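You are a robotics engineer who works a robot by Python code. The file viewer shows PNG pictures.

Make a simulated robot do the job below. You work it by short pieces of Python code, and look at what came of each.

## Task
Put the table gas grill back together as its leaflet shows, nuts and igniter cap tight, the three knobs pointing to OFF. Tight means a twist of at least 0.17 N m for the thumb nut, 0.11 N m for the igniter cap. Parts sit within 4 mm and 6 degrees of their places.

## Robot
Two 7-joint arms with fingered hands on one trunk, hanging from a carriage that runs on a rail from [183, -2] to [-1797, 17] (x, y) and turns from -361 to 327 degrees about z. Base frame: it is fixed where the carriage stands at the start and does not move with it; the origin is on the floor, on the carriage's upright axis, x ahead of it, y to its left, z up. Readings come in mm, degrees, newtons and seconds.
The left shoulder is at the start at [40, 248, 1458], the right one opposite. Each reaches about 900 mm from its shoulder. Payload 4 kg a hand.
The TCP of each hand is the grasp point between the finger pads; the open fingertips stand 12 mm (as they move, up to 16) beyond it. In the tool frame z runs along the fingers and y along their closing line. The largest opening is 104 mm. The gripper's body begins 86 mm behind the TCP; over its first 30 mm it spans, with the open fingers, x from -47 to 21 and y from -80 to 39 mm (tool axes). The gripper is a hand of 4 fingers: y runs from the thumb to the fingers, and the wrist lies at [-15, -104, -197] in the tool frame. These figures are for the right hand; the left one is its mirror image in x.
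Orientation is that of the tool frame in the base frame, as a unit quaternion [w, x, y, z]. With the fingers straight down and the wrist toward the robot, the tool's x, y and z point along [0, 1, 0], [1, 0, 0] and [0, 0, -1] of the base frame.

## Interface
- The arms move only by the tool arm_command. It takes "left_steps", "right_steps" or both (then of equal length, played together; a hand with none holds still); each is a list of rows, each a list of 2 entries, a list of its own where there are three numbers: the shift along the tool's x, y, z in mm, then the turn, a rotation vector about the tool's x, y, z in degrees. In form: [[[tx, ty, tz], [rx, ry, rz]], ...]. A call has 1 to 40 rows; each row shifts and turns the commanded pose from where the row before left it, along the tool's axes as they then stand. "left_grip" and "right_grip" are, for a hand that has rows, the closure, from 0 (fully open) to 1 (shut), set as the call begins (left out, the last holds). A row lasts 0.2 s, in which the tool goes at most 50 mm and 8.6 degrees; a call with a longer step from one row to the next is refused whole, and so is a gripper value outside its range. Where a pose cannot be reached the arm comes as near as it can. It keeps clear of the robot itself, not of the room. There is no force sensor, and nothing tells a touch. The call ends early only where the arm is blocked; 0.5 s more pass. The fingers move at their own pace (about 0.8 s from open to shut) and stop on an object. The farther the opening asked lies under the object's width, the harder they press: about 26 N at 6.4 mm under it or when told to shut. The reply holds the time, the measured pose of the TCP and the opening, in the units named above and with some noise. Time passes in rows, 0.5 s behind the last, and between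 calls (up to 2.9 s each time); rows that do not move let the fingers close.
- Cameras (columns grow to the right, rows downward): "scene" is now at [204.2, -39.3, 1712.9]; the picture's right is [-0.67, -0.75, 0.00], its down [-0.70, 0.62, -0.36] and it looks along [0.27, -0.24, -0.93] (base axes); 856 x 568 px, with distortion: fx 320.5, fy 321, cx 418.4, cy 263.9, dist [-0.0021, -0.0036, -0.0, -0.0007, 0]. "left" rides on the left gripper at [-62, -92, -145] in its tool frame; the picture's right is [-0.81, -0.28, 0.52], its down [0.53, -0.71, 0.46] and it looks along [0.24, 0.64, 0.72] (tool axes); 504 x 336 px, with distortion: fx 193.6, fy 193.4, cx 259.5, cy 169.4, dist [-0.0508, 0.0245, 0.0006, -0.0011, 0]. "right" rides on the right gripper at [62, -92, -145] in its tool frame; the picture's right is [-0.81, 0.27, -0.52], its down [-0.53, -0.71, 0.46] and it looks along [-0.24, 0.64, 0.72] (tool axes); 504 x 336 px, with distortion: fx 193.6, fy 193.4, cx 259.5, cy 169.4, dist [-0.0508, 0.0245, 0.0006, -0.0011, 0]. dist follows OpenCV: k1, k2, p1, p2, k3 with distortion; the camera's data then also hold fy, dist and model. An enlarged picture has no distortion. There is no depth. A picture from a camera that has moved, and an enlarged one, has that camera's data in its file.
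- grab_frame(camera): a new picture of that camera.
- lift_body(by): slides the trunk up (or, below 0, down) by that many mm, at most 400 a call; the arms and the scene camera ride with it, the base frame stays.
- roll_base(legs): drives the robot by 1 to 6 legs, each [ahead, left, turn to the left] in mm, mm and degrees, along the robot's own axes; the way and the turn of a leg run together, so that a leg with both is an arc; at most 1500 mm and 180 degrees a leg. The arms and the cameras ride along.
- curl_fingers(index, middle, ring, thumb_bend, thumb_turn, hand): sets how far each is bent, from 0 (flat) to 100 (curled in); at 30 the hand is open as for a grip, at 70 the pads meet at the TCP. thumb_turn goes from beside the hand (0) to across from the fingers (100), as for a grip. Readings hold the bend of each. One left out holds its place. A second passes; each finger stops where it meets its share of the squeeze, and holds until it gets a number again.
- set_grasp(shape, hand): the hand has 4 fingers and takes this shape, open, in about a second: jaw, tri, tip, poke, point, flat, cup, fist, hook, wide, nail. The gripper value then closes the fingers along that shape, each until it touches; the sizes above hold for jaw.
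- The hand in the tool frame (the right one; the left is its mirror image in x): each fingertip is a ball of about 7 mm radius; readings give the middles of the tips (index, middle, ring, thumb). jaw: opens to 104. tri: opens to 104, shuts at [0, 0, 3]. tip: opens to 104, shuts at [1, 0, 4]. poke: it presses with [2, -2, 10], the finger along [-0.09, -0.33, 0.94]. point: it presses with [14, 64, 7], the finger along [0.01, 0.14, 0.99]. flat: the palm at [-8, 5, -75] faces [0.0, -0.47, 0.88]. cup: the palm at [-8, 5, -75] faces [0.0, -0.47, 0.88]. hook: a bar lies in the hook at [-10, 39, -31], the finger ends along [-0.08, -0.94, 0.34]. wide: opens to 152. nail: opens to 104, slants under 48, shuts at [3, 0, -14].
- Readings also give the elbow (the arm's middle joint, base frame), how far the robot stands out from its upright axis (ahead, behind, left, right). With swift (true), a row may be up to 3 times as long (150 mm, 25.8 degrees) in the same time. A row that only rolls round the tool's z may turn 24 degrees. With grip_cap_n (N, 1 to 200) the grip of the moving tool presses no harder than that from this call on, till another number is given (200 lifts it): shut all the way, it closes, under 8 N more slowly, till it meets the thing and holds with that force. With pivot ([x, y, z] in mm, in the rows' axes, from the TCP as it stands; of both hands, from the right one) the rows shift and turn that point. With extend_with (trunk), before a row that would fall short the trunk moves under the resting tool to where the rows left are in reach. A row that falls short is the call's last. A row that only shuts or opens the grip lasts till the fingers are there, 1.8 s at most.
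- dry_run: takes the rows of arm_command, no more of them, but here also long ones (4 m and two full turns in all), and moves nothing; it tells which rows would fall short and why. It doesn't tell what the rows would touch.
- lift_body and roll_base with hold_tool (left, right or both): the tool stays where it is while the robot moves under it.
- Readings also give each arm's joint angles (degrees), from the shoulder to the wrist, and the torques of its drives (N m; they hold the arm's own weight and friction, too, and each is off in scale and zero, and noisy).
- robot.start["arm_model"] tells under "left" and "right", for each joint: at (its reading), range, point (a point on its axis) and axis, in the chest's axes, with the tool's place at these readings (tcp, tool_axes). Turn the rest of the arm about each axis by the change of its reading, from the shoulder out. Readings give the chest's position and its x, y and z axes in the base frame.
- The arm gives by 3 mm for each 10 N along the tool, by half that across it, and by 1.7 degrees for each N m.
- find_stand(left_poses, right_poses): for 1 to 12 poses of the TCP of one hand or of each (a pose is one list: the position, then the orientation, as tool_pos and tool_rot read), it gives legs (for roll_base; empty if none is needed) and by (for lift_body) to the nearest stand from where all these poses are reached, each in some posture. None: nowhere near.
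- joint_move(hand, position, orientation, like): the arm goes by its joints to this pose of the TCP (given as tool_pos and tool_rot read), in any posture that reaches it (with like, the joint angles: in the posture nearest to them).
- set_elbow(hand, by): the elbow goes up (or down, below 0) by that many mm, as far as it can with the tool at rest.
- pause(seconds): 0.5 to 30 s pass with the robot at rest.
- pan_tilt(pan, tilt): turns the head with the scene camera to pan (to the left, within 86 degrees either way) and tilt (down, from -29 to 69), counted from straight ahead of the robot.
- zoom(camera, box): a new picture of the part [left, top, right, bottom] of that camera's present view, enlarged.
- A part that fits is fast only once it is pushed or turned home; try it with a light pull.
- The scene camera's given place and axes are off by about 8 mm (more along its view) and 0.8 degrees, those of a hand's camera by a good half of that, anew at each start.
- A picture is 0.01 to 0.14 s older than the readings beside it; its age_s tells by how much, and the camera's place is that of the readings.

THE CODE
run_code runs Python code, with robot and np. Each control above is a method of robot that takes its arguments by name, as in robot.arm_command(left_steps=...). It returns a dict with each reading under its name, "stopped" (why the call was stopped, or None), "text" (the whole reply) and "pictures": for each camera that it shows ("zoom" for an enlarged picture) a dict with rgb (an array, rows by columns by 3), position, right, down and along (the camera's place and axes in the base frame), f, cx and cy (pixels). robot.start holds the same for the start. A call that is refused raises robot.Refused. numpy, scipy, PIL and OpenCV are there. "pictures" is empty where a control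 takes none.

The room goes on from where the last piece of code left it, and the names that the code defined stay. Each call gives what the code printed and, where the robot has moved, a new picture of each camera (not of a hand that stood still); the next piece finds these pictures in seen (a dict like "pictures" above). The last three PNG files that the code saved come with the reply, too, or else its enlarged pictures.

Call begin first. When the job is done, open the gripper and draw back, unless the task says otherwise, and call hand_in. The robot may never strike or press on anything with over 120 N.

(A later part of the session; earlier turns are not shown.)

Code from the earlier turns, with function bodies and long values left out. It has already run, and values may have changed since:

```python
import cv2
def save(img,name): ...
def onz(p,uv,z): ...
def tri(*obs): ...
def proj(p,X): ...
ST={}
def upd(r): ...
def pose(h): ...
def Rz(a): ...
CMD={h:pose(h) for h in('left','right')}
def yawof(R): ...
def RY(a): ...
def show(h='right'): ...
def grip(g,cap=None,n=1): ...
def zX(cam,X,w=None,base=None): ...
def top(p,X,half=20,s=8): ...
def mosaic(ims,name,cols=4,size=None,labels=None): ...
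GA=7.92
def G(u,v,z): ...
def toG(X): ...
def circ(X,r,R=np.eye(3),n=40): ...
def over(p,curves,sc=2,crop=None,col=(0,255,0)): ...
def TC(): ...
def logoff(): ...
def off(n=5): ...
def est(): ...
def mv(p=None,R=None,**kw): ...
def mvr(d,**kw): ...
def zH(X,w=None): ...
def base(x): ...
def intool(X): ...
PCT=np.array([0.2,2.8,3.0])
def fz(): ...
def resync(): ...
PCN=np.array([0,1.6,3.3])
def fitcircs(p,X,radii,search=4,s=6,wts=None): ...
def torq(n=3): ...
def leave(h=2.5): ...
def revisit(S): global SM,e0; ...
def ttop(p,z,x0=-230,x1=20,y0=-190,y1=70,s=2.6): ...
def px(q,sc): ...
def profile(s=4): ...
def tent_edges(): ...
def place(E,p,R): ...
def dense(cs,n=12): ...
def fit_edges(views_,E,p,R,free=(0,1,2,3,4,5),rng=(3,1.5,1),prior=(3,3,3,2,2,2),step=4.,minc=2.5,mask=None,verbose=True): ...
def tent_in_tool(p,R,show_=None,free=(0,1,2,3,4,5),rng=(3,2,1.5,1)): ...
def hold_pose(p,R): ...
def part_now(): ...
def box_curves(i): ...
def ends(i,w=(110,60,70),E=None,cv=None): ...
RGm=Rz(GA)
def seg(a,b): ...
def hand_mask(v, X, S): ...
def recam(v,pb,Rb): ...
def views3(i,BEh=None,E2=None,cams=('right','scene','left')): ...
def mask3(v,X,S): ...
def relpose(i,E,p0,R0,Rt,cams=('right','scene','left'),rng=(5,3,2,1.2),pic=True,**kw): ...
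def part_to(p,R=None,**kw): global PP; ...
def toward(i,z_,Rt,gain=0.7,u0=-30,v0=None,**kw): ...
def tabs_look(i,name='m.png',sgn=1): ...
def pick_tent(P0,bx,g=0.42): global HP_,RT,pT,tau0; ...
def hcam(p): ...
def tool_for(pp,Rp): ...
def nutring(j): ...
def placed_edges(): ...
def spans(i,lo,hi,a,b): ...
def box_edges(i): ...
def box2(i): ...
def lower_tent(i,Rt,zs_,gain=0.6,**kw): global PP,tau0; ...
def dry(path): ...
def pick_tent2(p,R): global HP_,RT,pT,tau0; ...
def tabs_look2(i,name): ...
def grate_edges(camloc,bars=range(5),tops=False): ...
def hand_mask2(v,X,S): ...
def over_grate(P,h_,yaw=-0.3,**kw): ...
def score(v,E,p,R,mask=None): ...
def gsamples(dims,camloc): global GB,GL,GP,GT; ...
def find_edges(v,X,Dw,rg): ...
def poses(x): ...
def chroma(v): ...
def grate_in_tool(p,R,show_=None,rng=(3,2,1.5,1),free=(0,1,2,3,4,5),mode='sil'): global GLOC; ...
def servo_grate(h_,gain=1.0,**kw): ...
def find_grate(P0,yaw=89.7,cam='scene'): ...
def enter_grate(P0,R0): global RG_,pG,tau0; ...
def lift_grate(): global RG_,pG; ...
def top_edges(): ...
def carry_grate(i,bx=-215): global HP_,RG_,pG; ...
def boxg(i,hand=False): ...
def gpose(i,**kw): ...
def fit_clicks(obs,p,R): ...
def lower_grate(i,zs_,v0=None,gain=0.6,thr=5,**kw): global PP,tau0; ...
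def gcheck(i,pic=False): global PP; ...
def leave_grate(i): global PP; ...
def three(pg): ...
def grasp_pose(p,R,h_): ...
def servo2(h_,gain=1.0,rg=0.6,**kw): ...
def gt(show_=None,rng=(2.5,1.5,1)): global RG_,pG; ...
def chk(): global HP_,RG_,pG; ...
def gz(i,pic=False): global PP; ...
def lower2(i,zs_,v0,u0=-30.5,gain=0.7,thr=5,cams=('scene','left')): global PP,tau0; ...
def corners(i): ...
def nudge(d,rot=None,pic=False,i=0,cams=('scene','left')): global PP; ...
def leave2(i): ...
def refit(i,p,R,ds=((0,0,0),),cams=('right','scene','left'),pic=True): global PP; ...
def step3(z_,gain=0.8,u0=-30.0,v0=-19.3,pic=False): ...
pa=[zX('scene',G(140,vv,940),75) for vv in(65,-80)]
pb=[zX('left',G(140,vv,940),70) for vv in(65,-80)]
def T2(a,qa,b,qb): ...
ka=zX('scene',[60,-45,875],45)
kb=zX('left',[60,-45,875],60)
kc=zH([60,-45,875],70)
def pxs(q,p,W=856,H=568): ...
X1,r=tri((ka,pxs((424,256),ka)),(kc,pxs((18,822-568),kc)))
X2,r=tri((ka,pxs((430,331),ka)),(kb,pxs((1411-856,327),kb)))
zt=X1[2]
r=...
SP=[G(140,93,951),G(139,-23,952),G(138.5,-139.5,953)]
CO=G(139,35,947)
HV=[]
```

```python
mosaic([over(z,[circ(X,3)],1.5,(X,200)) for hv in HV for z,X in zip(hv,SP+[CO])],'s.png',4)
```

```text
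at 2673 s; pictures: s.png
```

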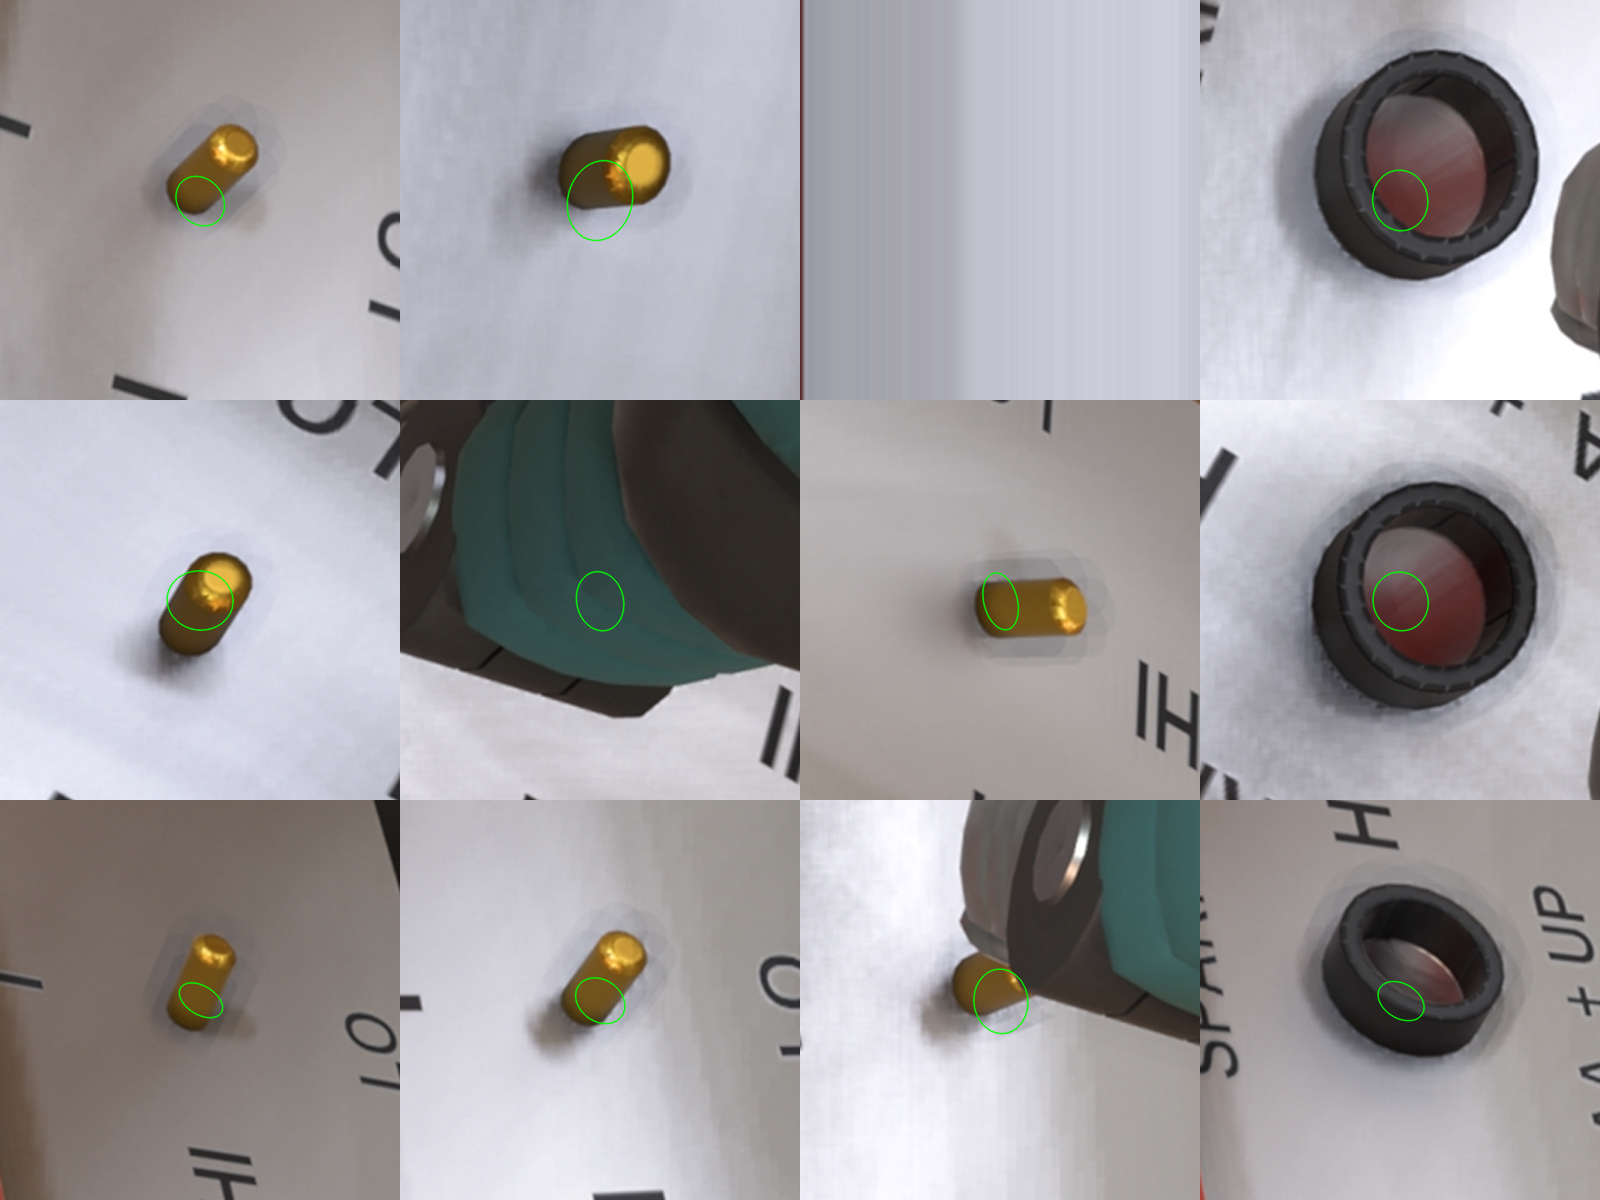

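```python
XS=SP+[CO]
def ck(k,j,q): z=HV[k][j];return z,np.round(proj(z,XS[j])*1.5)/1.5+(np.array(q)-200)/1.5-0.17
res={}
for nm,ob in dict(s0=[(0,0,(235,139)),(1,0,(221,173)),(2,0,(214,147))],s1=[(0,1,(245,160)),(2,1,(224,146))],co=[(0,3,(240,157)),(1,3,(236,186)),(2,3,(221,152))],b0=[(0,0,(190,188)),(1,0,(191,225)),(2,0,(189,213))],b1=[(0,1,(193,171)),(2,1,(186,203))],b2=[(1,2,(195,207)),(2,2,(180,184))],cb=[(0,3,(217,174)),(1,3,(213,205)),(2,3,(204,187))]).items():
    X,r=tri(*[ck(*o) for o in ob]);res[nm]=X;print(nm,toG(X),r)
for z_ in(958,960,962): print(z_,toG(onz(*ck(1,2,(272,207)),z_)))
ims=[]
for k in range(3):
    X=res['co'];im=top(HV[k][3],X,20,10);ims.append(im)
mosaic(ims,'m.png',3)
```

```text
s0 [138.4  93.4 961.9] [1.8 0.7 1.3]
s1 [139.5 -20.1 959.6] [0. 0.]
co [137.9  35.5 957.6] [1.2 0.6 0.8]
b0 [138.6  92.9 949.7] [1.7 0.8 1.1]
b1 [139.8 -20.6 946.9] [0.1 0.1]
b2 [ 136.6 -137.5  954. ] [0.4 0.4]
cb [138.1  35.2 950.9] [1.5 0.8 0.9]
958 [ 140.3 -146.1  958. ]
960 [ 139.4 -143.9  960. ]
962 [ 138.4 -141.8  962. ]
at 2673 s; pictures: m.png
```

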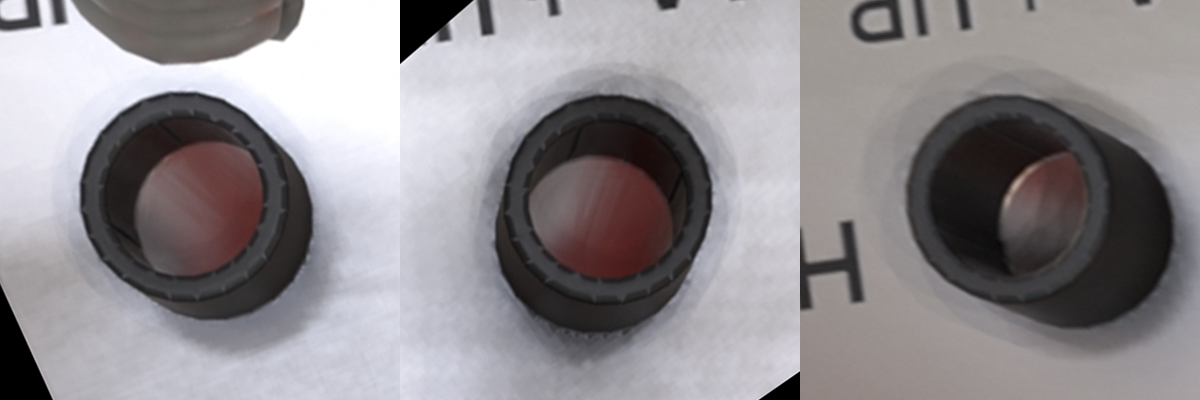

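```python
SP=[G(138.7,93.6,961),G(139,-21.5,961),G(139,-138,961)];CO=G(138.2,35.6,957.6)
KA_=np.array([65.5,-44.5,877.])
mv(G(40,-110,1040),RY(60));mv([60,-60,1040],RY(40));logoff();logoff();k1=zH(KA_,70)
mv([62,-45,1030],RY(100),w=6);mv([62,-45,960],RY(100),v=15);logoff();logoff();k2=zH(KA_,84);show()
mosaic([over(k1,[KA_],1.6),over(k2,[KA_],1.6)],'m.png',2)
```

```text
t 2680.3 pos [ 61.6 -45.4 959.6] yaw 100.0 err [-0.4 -0.4 -0.4] [-0.1, -0.12, -0.02] open 46.6 q [20.9, 39.3, -76.3, 99.2, 62.7, -40.9, -53.2] elb [-53.1, -426.5, 1310.2]
at 2680 s; pictures: scene, right, m.png
```

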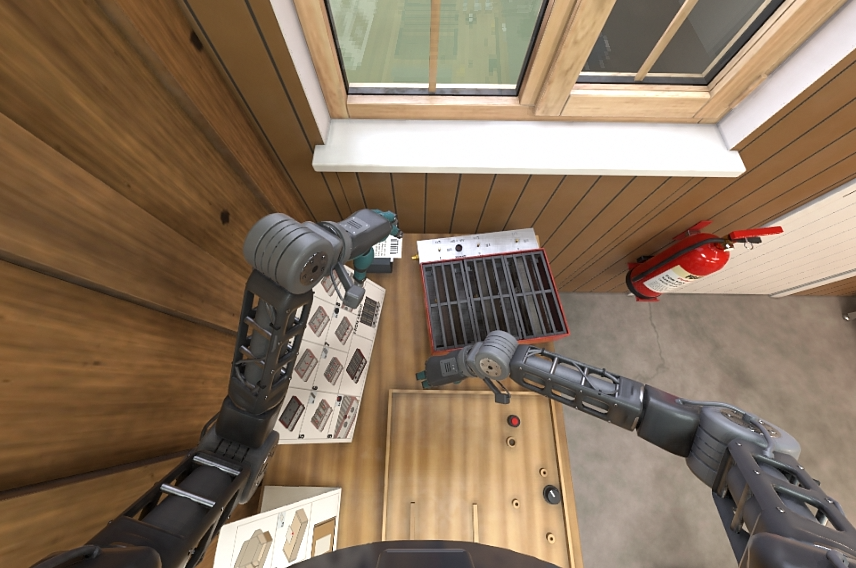

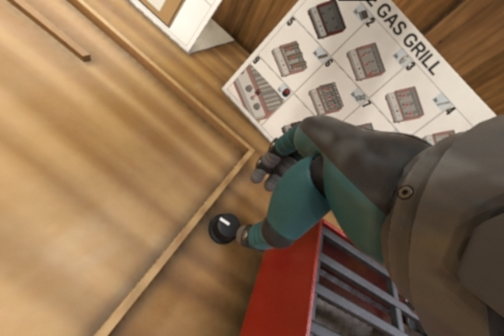

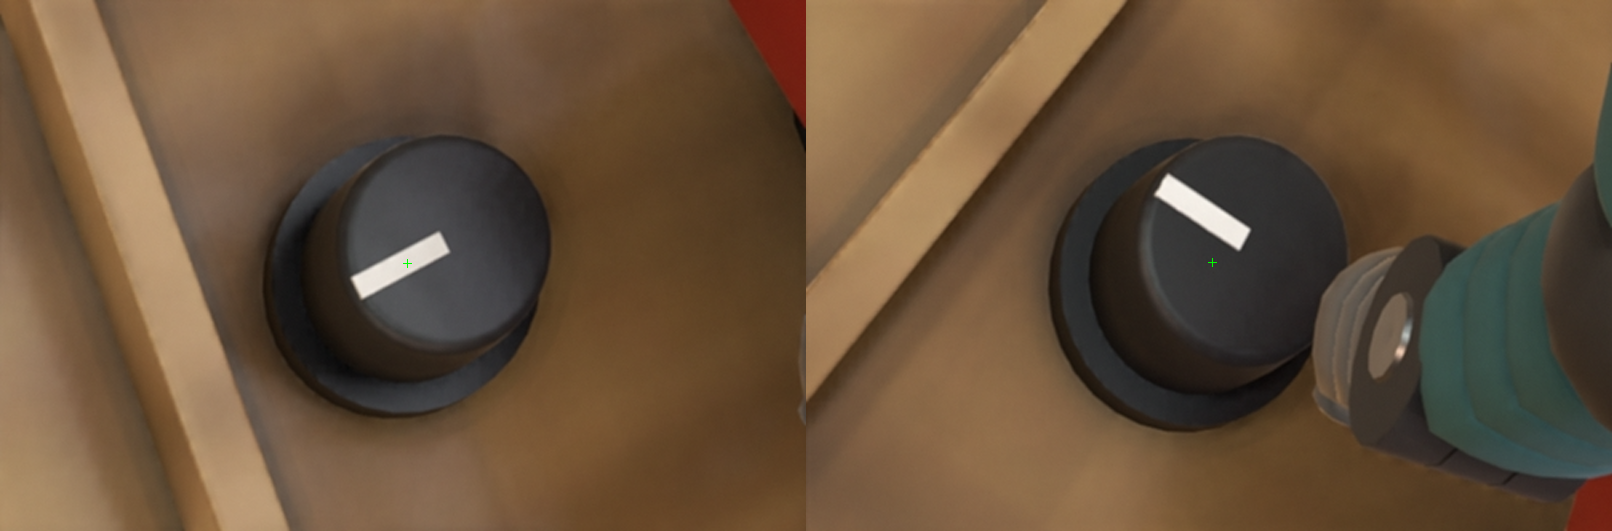

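```python
c0,r=tri((k1,px((444,242),1.6)),(k2,px((440,240),1.6)));print(c0,r)
c1,r=tri((k1,px((357,288),1.6)),(k2,px((355,184),1.6)));print(c1,r)
c0b,r=tri((k1,px((444,242),1.6)),(k2,px((440,240),1.6)),(kc,pxs((18,822-568),kc)));print(c0b,r)
# model from silhouette clicks
sk=[(k1,q) for q in((264,290),(290,370),(340,408),(400,417),(470,398))]+[(k2,q) for q in((243,290),(268,370),(320,420),(380,431),(450,408))]
bb=[(k1,q) for q in((303,265),(320,335),(400,381),(460,368))]+[(k2,q) for q in((284,265),(305,340),(385,394),(450,378))]
tp=[(k1,q) for q in((440,135),(500,152),(540,195),(551,245),(535,305))]+[(k2,q) for q in((425,136),(480,152),(522,195),(541,245))]
def rad(v,q,C,h): X=onz(v,px(q,1.6),C[2]-h);return np.linalg.norm(X[:2]-C[:2])
for zt in (880,882,884):
    Cs={id(v):onz(v,px(q,1.6),zt) for v,q in((k1,(444,242)),(k2,(440,240)))};print(zt,list(Cs.values()))
    print(' top',np.round([rad(v,q,Cs[id(v)],1) for v,q in tp],1).tolist())
    for h in(16,19,22): print(' body',h,np.round([rad(v,q,Cs[id(v)],h) for v,q in bb],1).tolist())
    for h in(20,22,25): print(' skirt',h,np.round([rad(v,q,Cs[id(v)],h) for v,q in sk],1).tolist())
```

```text
[ 65.3 -45.4 891.2] [0.6 0.6]
[ 52.1 -46.5 891. ] [0.7 0.7]
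[ 68.9 -43.5 877.6] [2.3 4.1 3.8]
880 [array([ 70.4, -44.2, 880. ]), array([ 67.2, -40.4, 880. ])]
 top [15.6, 15.9, 16.3, 16.2, 16.2, 14.6, 14.5, 14.9, 15.8]
 body 16 [15.2, 15.6, 15.9, 16.3, 15.9, 16.2, 17.0, 17.1]
 body 19 [14.5, 14.5, 15.4, 16.4, 14.8, 14.9, 16.4, 17.3]
 body 22 [13.7, 13.5, 14.9, 16.5, 13.8, 13.7, 15.9, 17.7]
 skirt 20 [19.6, 20.3, 20.4, 20.2, 20.9, 20.3, 21.0, 21.5, 21.1, 20.8]
 skirt 22 [19.1, 19.7, 19.8, 19.9, 20.9, 19.6, 20.2, 20.9, 20.8, 21.0]
 skirt 25 [18.3, 18.7, 19.0, 19.5, 21.1, 18.5, 19.0, 20.0, 20.4, 21.3]
882 [array([ 69.6, -44.3, 882. ]), array([ 66.7, -41.4, 882. ])]
 top [15.5, 15.8, 16.2, 16.1, 16.1, 14.4, 14.4, 14.8, 15.6]
 body 16 [15.1, 15.4, 15.8, 16.2, 15.7, 16.0, 16.8, 16.9]
 body 19 [14.3, 14.4, 15.2, 16.3, 14.6, 14.7, 16.2, 17.2]
 body 22 [13.6, 13.4, 14.7, 16.4, 13.6, 13.5, 15.8, 17.6]
 skirt 20 [19.4, 20.1, 20.2, 20.0, 20.7, 20.1, 20.7, 21.3, 20.8, 20.6]
 skirt 22 [18.9, 19.5, 19.7, 19.7, 20.8, 19.4, 19.9, 20.7, 20.5, 20.8]
 skirt 25 [18.1, 18.5, 18.9, 19.3, 21.0, 18.3, 18.8, 19.8, 20.1, 21.2]
884 [array([ 68.8, -44.5, 884. ]), array([ 66.3, -42.3, 884. ])]
 top [15.4, 15.7, 16.1, 16.0, 16.0, 14.3, 14.2, 14.7, 15.5]
 body 16 [15.0, 15.3, 15.7, 16.1, 15.5, 15.8, 16.6, 16.8]
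 body 19 [14.2, 14.3, 15.1, 16.2, 14.4, 14.5, 16.1, 17.1]
 body 22 [13.5, 13.2, 14.6, 16.3, 13.4, 13.2, 15.6, 17.5]
 skirt 20 [19.3, 20.0, 20.0, 19.9, 20.6, 19.8, 20.5, 21.0, 20.6, 20.5]
 skirt 22 [18.7, 19.3, 19.5, 19.6, 20.7, 19.1, 19.7, 20.4, 20.3, 20.6]
 skirt 25 [17.9, 18.4, 18.7, 19.2, 20.9, 18.0, 18.5, 19.5, 19.9, 21.0]
at 2680 s; pictures: none, as the robot has not moved
```

```python
def arc(r,z_,a0,a1,n):
    t=np.radians(np.linspace(a0,a1,n+1));P=np.c_[r*np.cos(t),r*np.sin(t),np.full(n+1,z_)];return [seg(P[k],P[k+1]) for k in range(n)]
KH,KRS,KRB,KJ=20.,20.25,15.5,17.
def knob_edges(c,mark=True):
    a=np.degrees(np.arctan2(c[1],c[0]))
    E=arc(KRS,-KH,a-80,a+80,14)+arc(KRB,-KJ,a-70,a+70,10)+arc(KRB-.15,-1.0,a+110,a+250,10)
    if mark: E+=[seg([1.2,s*1.55,0],[7,s*1.55,0]) for s in(-1,1)]+[seg([7,s*1.55,0],[13.6,s*1.55,0]) for s in(-1,1)]+[seg([.9,-1.2,0],[.9,1.2,0]),seg([14.1,-1.2,0],[14.1,1.2,0])]
    return E
def mark_of(v,C):
    s=8;half=24;im=top(v,C,half,s).astype(float);m=(im.min(-1)>150)&(im.max(-1)-im.min(-1)<45)
    n,lab,stt,cen=cv2.connectedComponentsWithStats(m.astype(np.uint8));best=None
    for k in range(1,n):
        A=stt[k,4]/s/s
        if 20<A<70:
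            ys,xs=np.nonzero(lab==k);P=np.c_[half-ys/s,half-xs/s];c=P.mean(0);w,V=np.linalg.eigh(np.cov((P-c).T))
            if w[1]>6*w[0] and (best is None or np.linalg.norm(c)<np.linalg.norm(best[0])): best=(c,V[:,1],np.sqrt(12*w))
    return best
ims=[]
for vv in(k1,k2,ka):
    c,d,sz=mark_of(vv,KA_);d=d if d[0]<0 else -d;yw=np.degrees(np.arctan2(d[1],d[0]));C=KA_+np.r_[c-7.5*d,0];R=Rz(yw);print(C,yw%360,sz)
    E=knob_edges(R.T@(vv['position']-C));p_,R_=fit_edges([vv],E,C,R,free=(0,1,2,5),prior=(20,20,20,1,1,3),rng=(2,1.5,1,.7),step=1.2);print(p_)
    ims.append(over(vv,dense(place(E,p_,R_),2),1.5 if vv is not ka else 1.5,(p_,260)))
mosaic(ims,'m.png',3)
```

```text
[ 72.1 -43.8 877. ] 184.41072107345974 [ 3.3 13.9]
  fit [-3.35, -1.05, 8.59, 0.0, 0.0, -1.54] n 120 inl 0.90
[ 68.8 -44.8 885.6]
[ 68.1 -39.  877. ] 184.9588184977711 [ 3.5 13.9]
  fit [-1.1, -3.66, 6.42, 0.0, 0.0, -3.55] n 122 inl 0.89
[ 67.  -42.7 883.4]
[ 65.7 -44.2 877. ] 184.4120574833549 [ 3.3 13.6]
  fit [-0.4, 1.15, 17.14, 0.0, 0.0, 1.21] n 124 inl 0.85
[ 65.3 -43.  894.1]
at 2680 s; pictures: m.png
```

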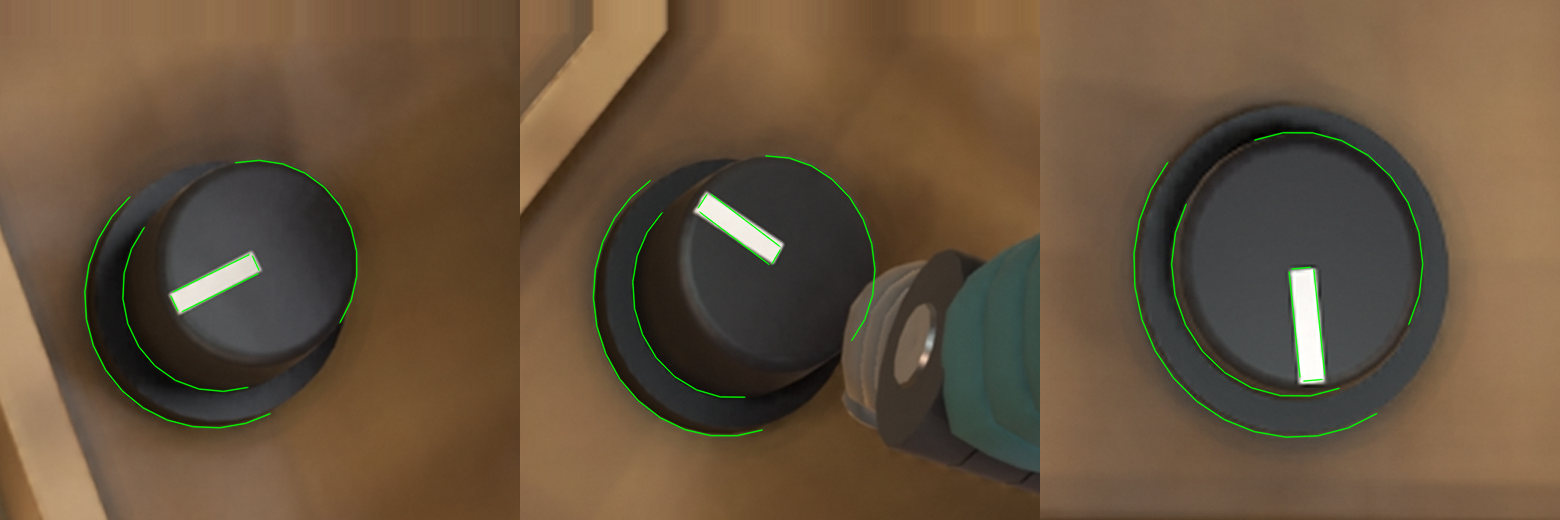

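```python
def see_knob(C,yw,freez=True,ims=None,w=84,pz=6):
    vv=zH(C-[0,0,8],w);m=mark_of(vv,C)
    if m is not None:
        c,d,sz=m;d=d if d@Rz(yw)[:2,0]>0 else -d;yw=np.degrees(np.arctan2(d[1],d[0]));C=C+np.r_[c-7.5*d,0]
    R=Rz(yw);E=knob_edges(R.T@(vv['position']-C));p_,R_=fit_edges([vv],E,C,R,free=(0,1,2) if freez else (0,1),prior=(20,20,pz,1,1,3),rng=(1.5,1,.7),step=1.2,verbose=False)
    if ims is not None: ims.append(over(vv,dense(place(E,p_,R_),2),1.4,(p_-[0,0,8],260)))
    print('  knob',p_,'yaw %.1f'%(yw%360),'in tool',intool(p_),'mark' if m is not None else 'NO MARK');return p_,yw%360
KP,KY=np.array([66.5,-43.,884]),184.6
R=RY(98);grip(0.55,n=2);ims=[]
for h in(40,22):
    mv(KP+[0,0,h]-R@[0,0.5,0]-off()[0],R,v=10);logoff();KP,KY=see_knob(KP,KY,ims=ims)
ims.append(cv2.resize(zX('left',KP,50)['rgb'],(788,520)))
mosaic(ims[:2],'m.png',2);save(ims[2],'l.png')
```

```text
knob [ 66.3 -42.4 882.9] yaw 185.0 in tool [ 0.3  1.1 42.2] mark
  knob [ 66.5 -43.1 884.5] yaw 185.1 in tool [-0.1 -0.7 21.2] mark
at 2683 s; pictures: scene, right, m.png, l.png
```

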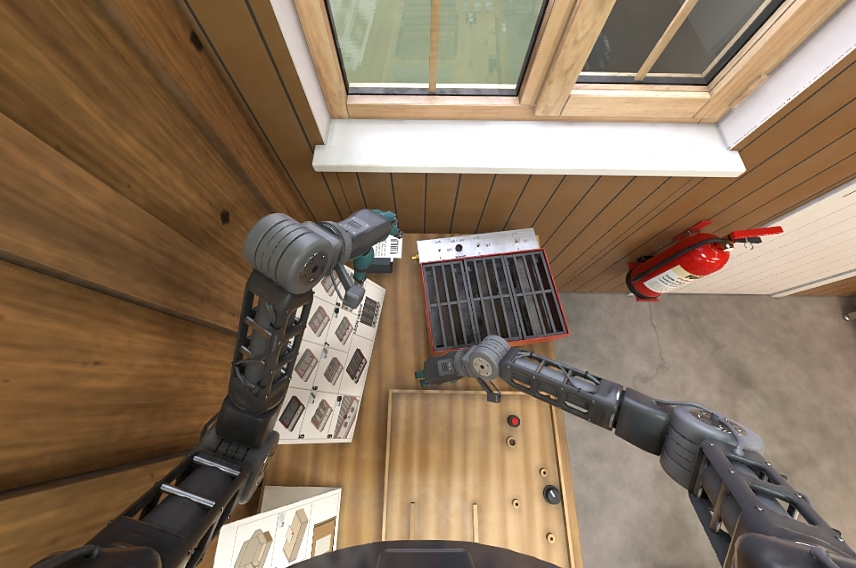

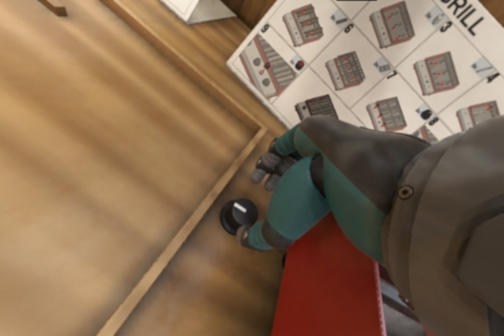

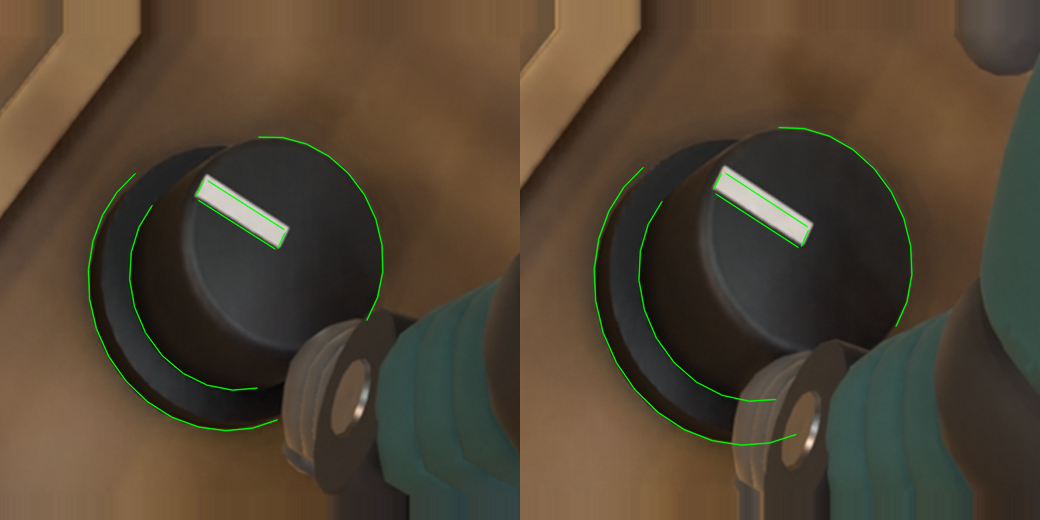

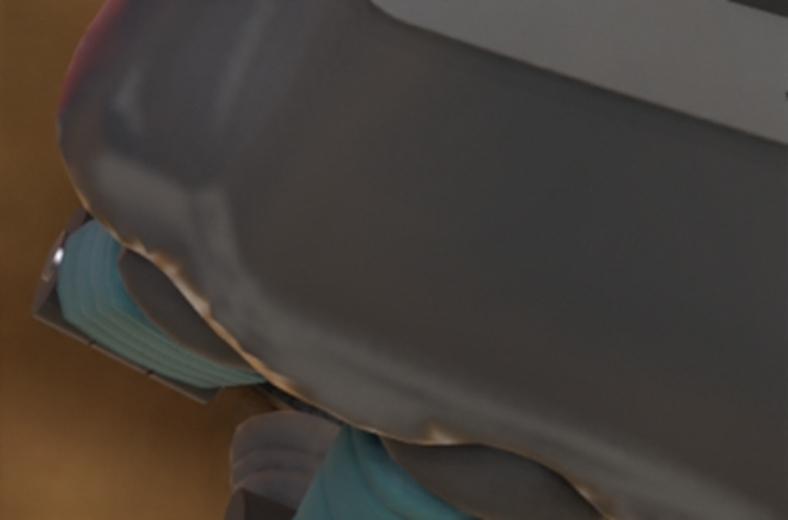

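```python
tau0=torq(2);ims=[]
for h in(10,2,-4):
    mv(KP+[0,0,h]-R@[0,0.5,0]-off()[0],R,v=5);print(fz());KP,KY=see_knob(KP,KY)
    if fz()[2]>6: break
grip(1.0,cap=20,n=3);print(ST['right_opening'],ST['right_fingertips'],fz());KP,KY=see_knob(KP,KY,ims=ims)
mvr([0,0,8],v=4);KP,KY=see_knob(KP+[0,0,8],KY,ims=ims);print(ST['right_opening'],ST['right_fingertips'],fz())
mosaic(ims,'m.png',2)
```

```text
[ 0.  -1.9  3.2]
  knob [ 65.8 -43.  885.1] yaw 185.2 in tool [0.7 0.8 9.7] mark
[-0.1 -2.2  4.2]
  knob [ 65.7 -42.9 885.6] yaw 185.1 in tool [0.1 0.4 1.2] mark
[-0. -2.  3.]
  knob [ 65.3 -43.3 885.6] yaw 185.2 in tool [ 0.4  0.1 -4.4] mark
23.0 [[9.7, 18.6, 3.8], [-9.5, 18.3, 4.6], [-25.1, -6.4, -61.2], [0.6, -19.6, 2.0]] [-0.2 -1.9  3.9]
  knob [ 65.4 -44.1 886.2] yaw 184.6 in tool [ 0.5 -0.8 -5.1] mark
  knob [ 65.3 -44.5 894.5] yaw 184.6 in tool [ 0.6 -0.9 -5.3] mark
23.0 [[9.7, 18.6, 3.8], [-9.5, 18.3, 4.6], [-24.8, -5.0, -65.9], [0.6, -19.6, 2.0]] [ 0.3  0.3 -0.9]
at 2689 s; pictures: scene, right, m.png
```

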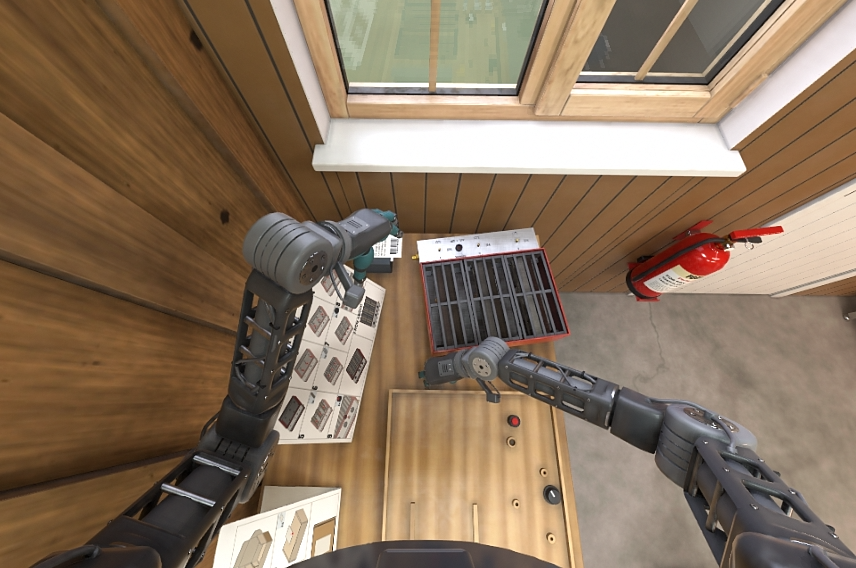

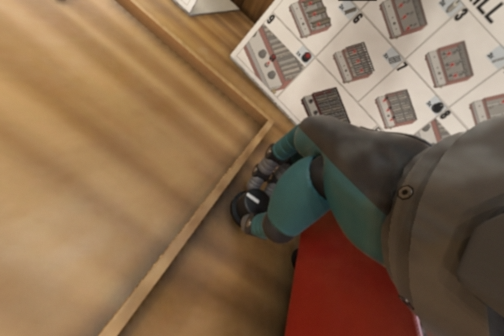

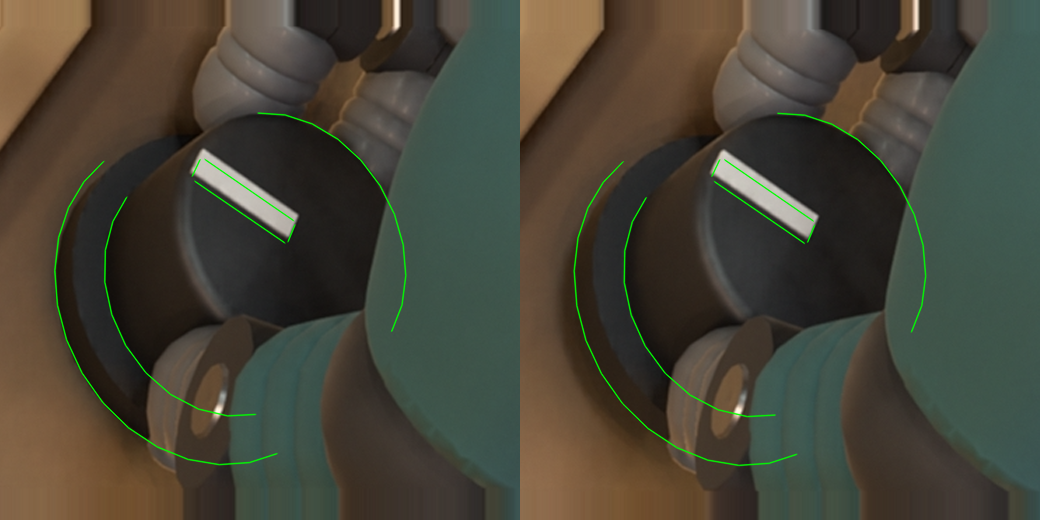

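```python
KT=intool(KP);KYT=KY-yawof(est()[1]);print(KT,KYT)
def knob_to(P,yw=GA+180,**kw):
    R=RY(yw-KYT);mv(np.array(P)-R@KT-off()[0],R,**kw)
def knob_now(): pe,Re=est();return pe+Re@KT,yawof(Re)+KYT
mv(np.r_[CMD['right'][0][:2],1040],v=20)
print(dry([(SP[0]+[0,0,75],RY(GA+180-KYT)),(SP[0]+[0,0,0],RY(GA+180-KYT))]))
knob_to(SP[0]+[0,0,80],v=25);knob_to(SP[0]+[0,0,48],v=10);logoff();show()
KP,KY=see_knob(*knob_now())
def stemviews(S,h=12):
    return [zH(S+[0,0,h],110),zX('scene',S+[0,0,h],40),zX('left',S+[0,0,h],55)]
sv=stemviews(SP[0],18);mosaic([cv2.resize(over(vv,[circ(SP[0],3),circ(KP-[0,0,KH],KRS)],1.6 if k!=1 else .94),(806,534)) for k,vv in enumerate(sv)],'m.png',2)
```

```text
[ 0.6 -0.9 -5.3] 86.45577913666838
right hand would fall short: row 6, 7, 8 (row 6: the arm is stretched; short by 20.0 mm and 0.0 degrees; the last pose is in reach with the trunk moved by -150.0 mm; with extend_with the robot looks for a place from which the rows are in reach)
right fingertips at the last pose, as now bent (base frame): [[402.0, -34.0, 956.0], [421.0, -29.0, 956.0], [440.0, -48.0, 1026.0], [419.0, -69.0, 958.0]]
Traceback (most recent call last):
  File "code265", line 7, in <module>
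    knob_to(SP[0]+[0,0,80],v=25);knob_to(SP[0]+[0,0,48],v=10);logoff();show()
    ~~~~~~~^^^^^^^^^^^^^^^^^^^^^
  File "code265", line 3, in knob_to
    R=RY(yw-KYT);mv(np.array(P)-R@KT-off()[0],R,**kw)
                 ~~^^^^^^^^^^^^^^^^^^^^^^^^^^^^^^^^^^
  File "code41", line 25, in mv
    guard(p,R);r=go(p,R,**kw);e=logoff()
                 ~~^^^^^^^^^^
  File "code18", line 12, in go
    raise RuntimeError('dry run: '+t)
RuntimeError: dry run: right hand would fall short: row 14 (row 14: the arm is stretched; short by 21.0 mm and 0.0 degrees; the last pose is in reach with the trunk moved by -50.0 mm; with extend_with the robot looks for a place from which the rows are in reach)
right fingertips at the last pose, as now bent (base frame): [[403.0, -33.0, 1032.0], [421.0, -28.0, 1032.0], [440.0, -47.0, 1101.0], [419.0, -68.0, 1033.0]]
at 2691 s; pictures: scene, right
```

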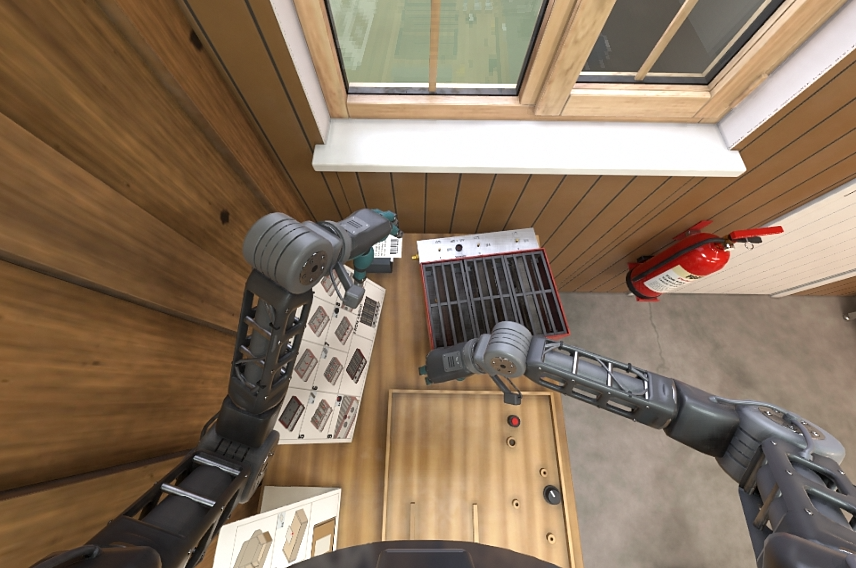

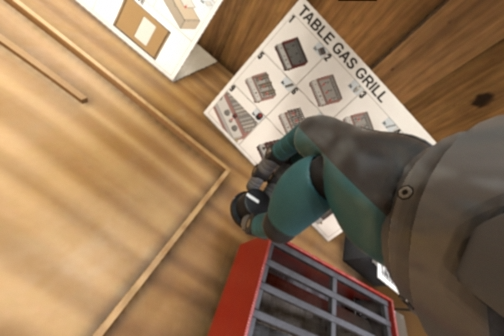

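```python
print(ST['left_tool_pos'] if 'left_tool_pos' in ST else pose('left')[0]);base(-85);logoff()
print(dry([(SP[0]+[0,0,75],RY(GA+180-KYT)),(SP[0]+[0,0,0],RY(GA+180-KYT))]))
knob_to(SP[0]+[0,0,80],v=25);knob_to(SP[0]+[0,0,48],v=10);logoff();show()
KP,KY=see_knob(*knob_now())
def stemviews(S,h=12):
    return [zH(S+[0,0,h],110),zX('scene',S+[0,0,h],40),zX('left',S+[0,0,h],55)]
sv=stemviews(SP[0],18);mosaic([cv2.resize(over(vv,[circ(SP[0],3),circ(KP-[0,0,KH],KRS)],1.6 if k!=1 else .94),(806,534)) for k,vv in enumerate(sv)],'m.png',2)
```

```text
[248.2, 82.9, 1281.0]
base [ -85.8    1.3 1559.9] hd 0.32 [526.0, 94.0, 348.0, 530.0]
every row is in reach
right fingertips at the last pose, as now bent (base frame): [[403.0, -32.0, 955.0], [418.0, -29.0, 955.0], [439.0, -47.0, 1025.0], [418.0, -68.0, 957.0]]
t 2695.8 pos [ 415.   -46.4 1003.9] yaw 101.6 err [-0.7  0.2 -1.1] [0.1, 0.13, 0.13] open 22.1 q [41.5, 18.6, -64.7, 58.5, 86.5, -60.5, -81.3] elb [174.7, -322.6, 1331.0]
  knob [ 414.8  -47.3 1008.7] yaw 188.5 in tool [ 1.  -0.8 -4.2] mark
at 2696 s; pictures: scene, right, left, m.png
```

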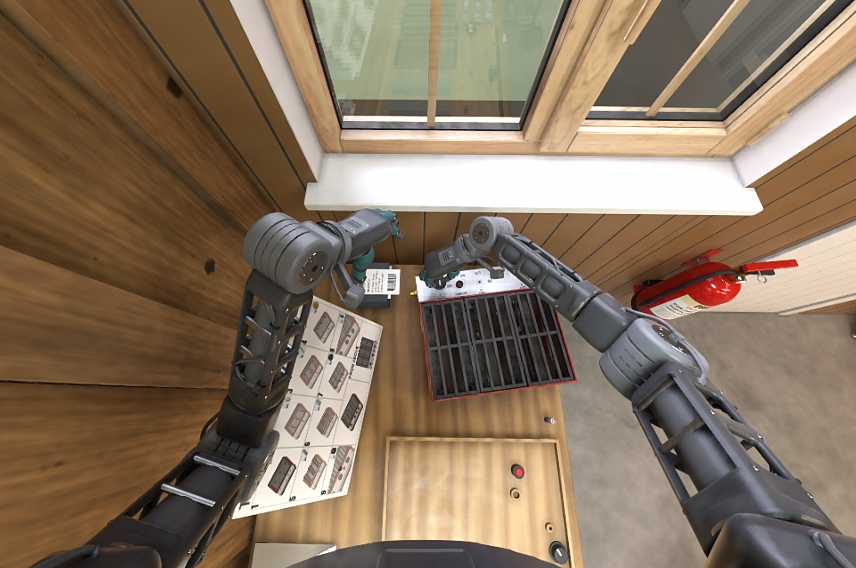

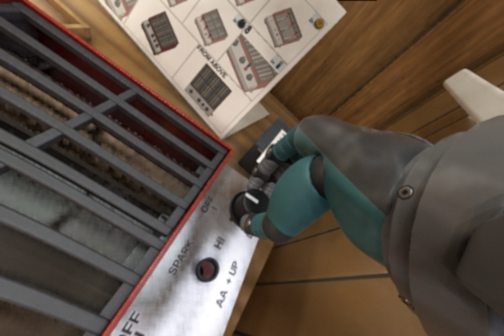

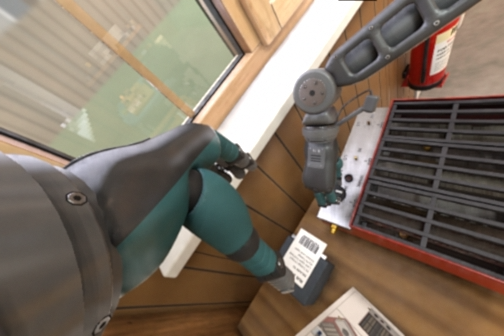

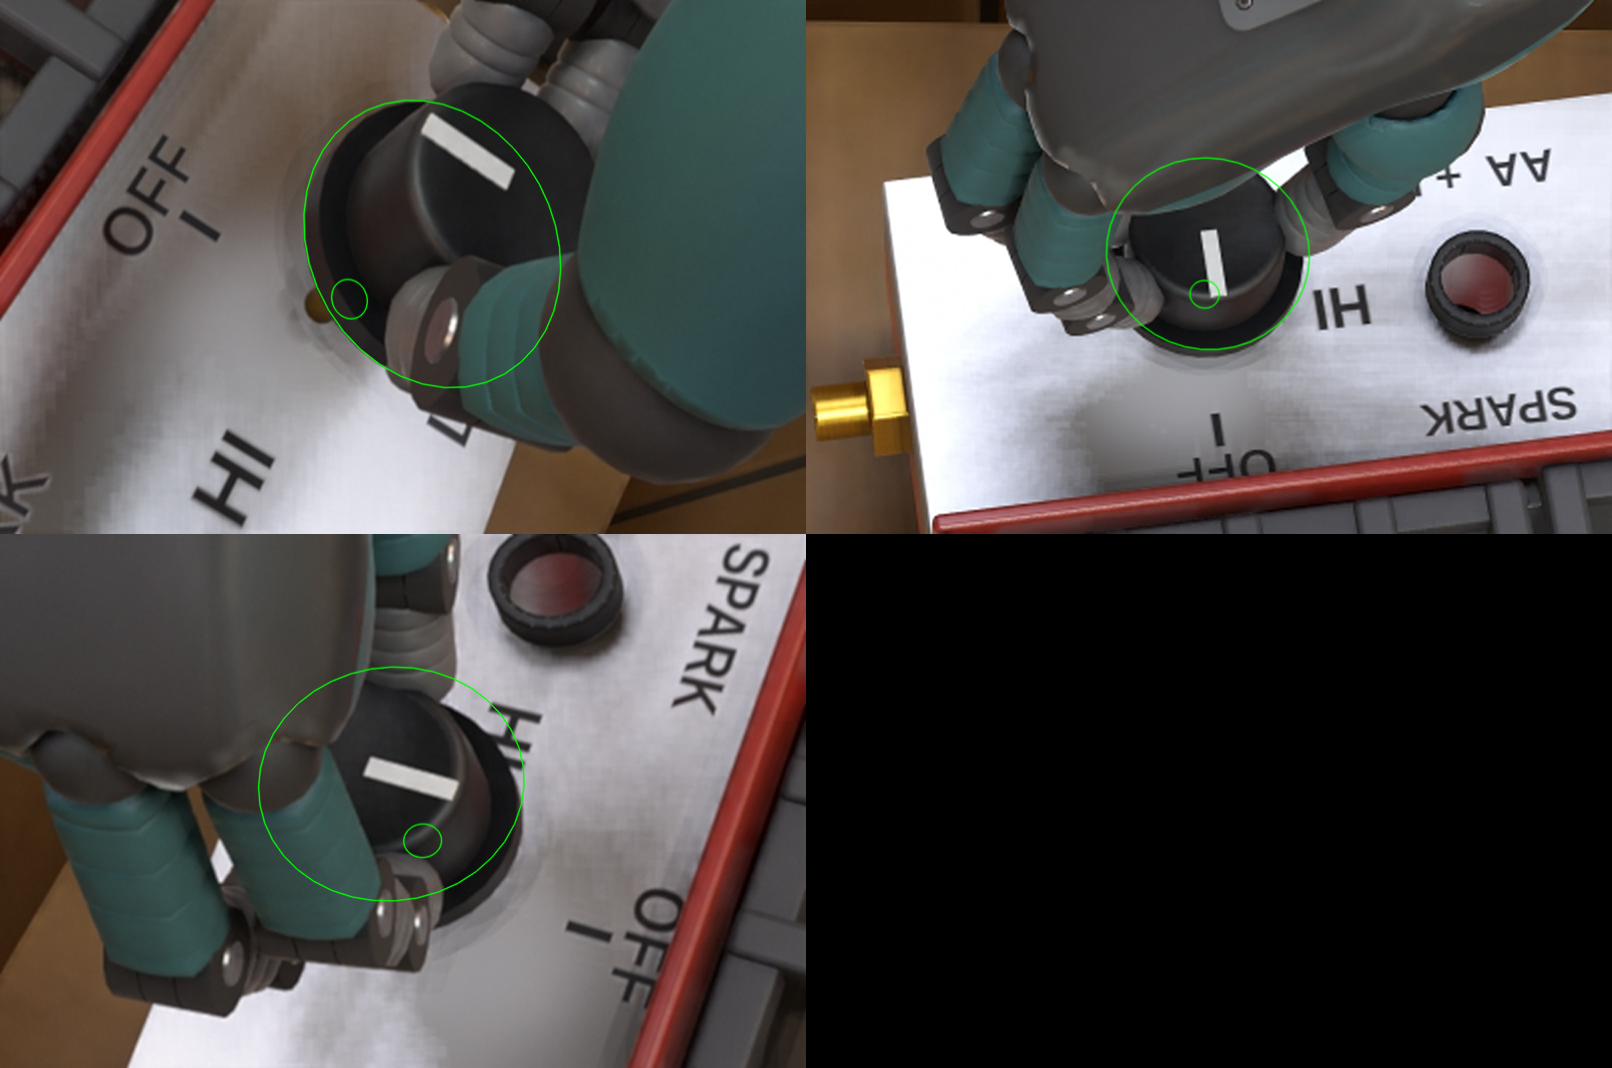

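```python
C=np.array([65.7,-44.2,885.5]);c,d,sz=mark_of(ka,C);M=C+np.r_[c,0]
for rr in(14.0,14.5,15,15.3):
    P,s=fitcircs(ka,C,[rr],3);print(rr,P,round(s,2),'mark offset',M-P)
P,s=fitcircs(ka,C-[0,0,17],[20.1],3);print('skirt',P,s,M-P)
knob_to(SP[0]+RGm@[-55,0,75],v=12);logoff();logoff()
def statics(S): return [zX('scene',S+RGm@[0,-15,0],40),zX('left',S+RGm@[0,-15,0],60)]
s0=statics(SP[0]);h0=zH(SP[0],84)
mosaic([over(vv,[circ(SP[0],3)],2.0 if k==0 else 3.2,(SP[0],250)) for k,vv in enumerate(s0+[h0])],'m.png',3)
```

```text
14.0 [ 65.2 -43.8 885.5] 2.59 mark offset [-7.3 -0.6  0. ]
14.5 [ 65.7 -44.5 885.5] 2.43 mark offset [-7.7  0.2  0. ]
15 [ 66.2 -43.5 885.5] 2.36 mark offset [-8.3 -0.8  0. ]
15.3 [ 66.4 -43.2 885.5] 2.37 mark offset [-8.5 -1.1  0. ]
skirt [ 65.7 -43.2 868.5] 2.400866559989221 [-7.7 -1.1 17. ]
at 2697 s; pictures: scene, right, m.png
```

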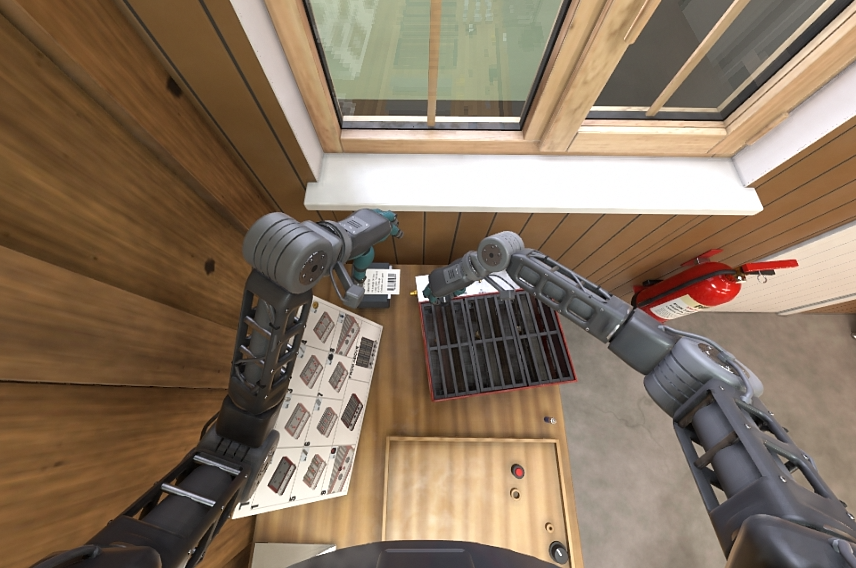

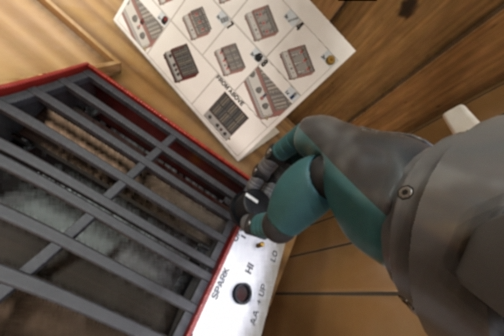

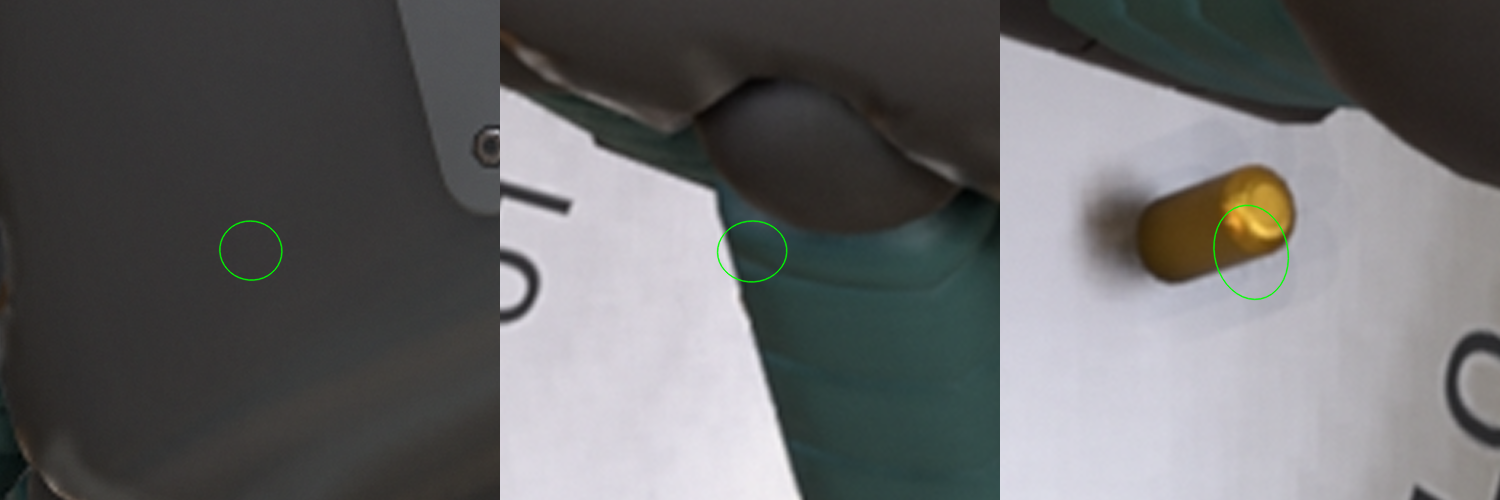

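```python
knob_to(SP[0]+RGm@[-70,-110,85],v=20);logoff()
s0=statics(SP[0])
mosaic([over(vv,[circ(SP[0],3)],2.0 if k==0 else 3.2,(SP[0],380)) for k,vv in enumerate(s0)],'m.png',3)
```

```text
at 2699 s; pictures: scene, right, m.png
```

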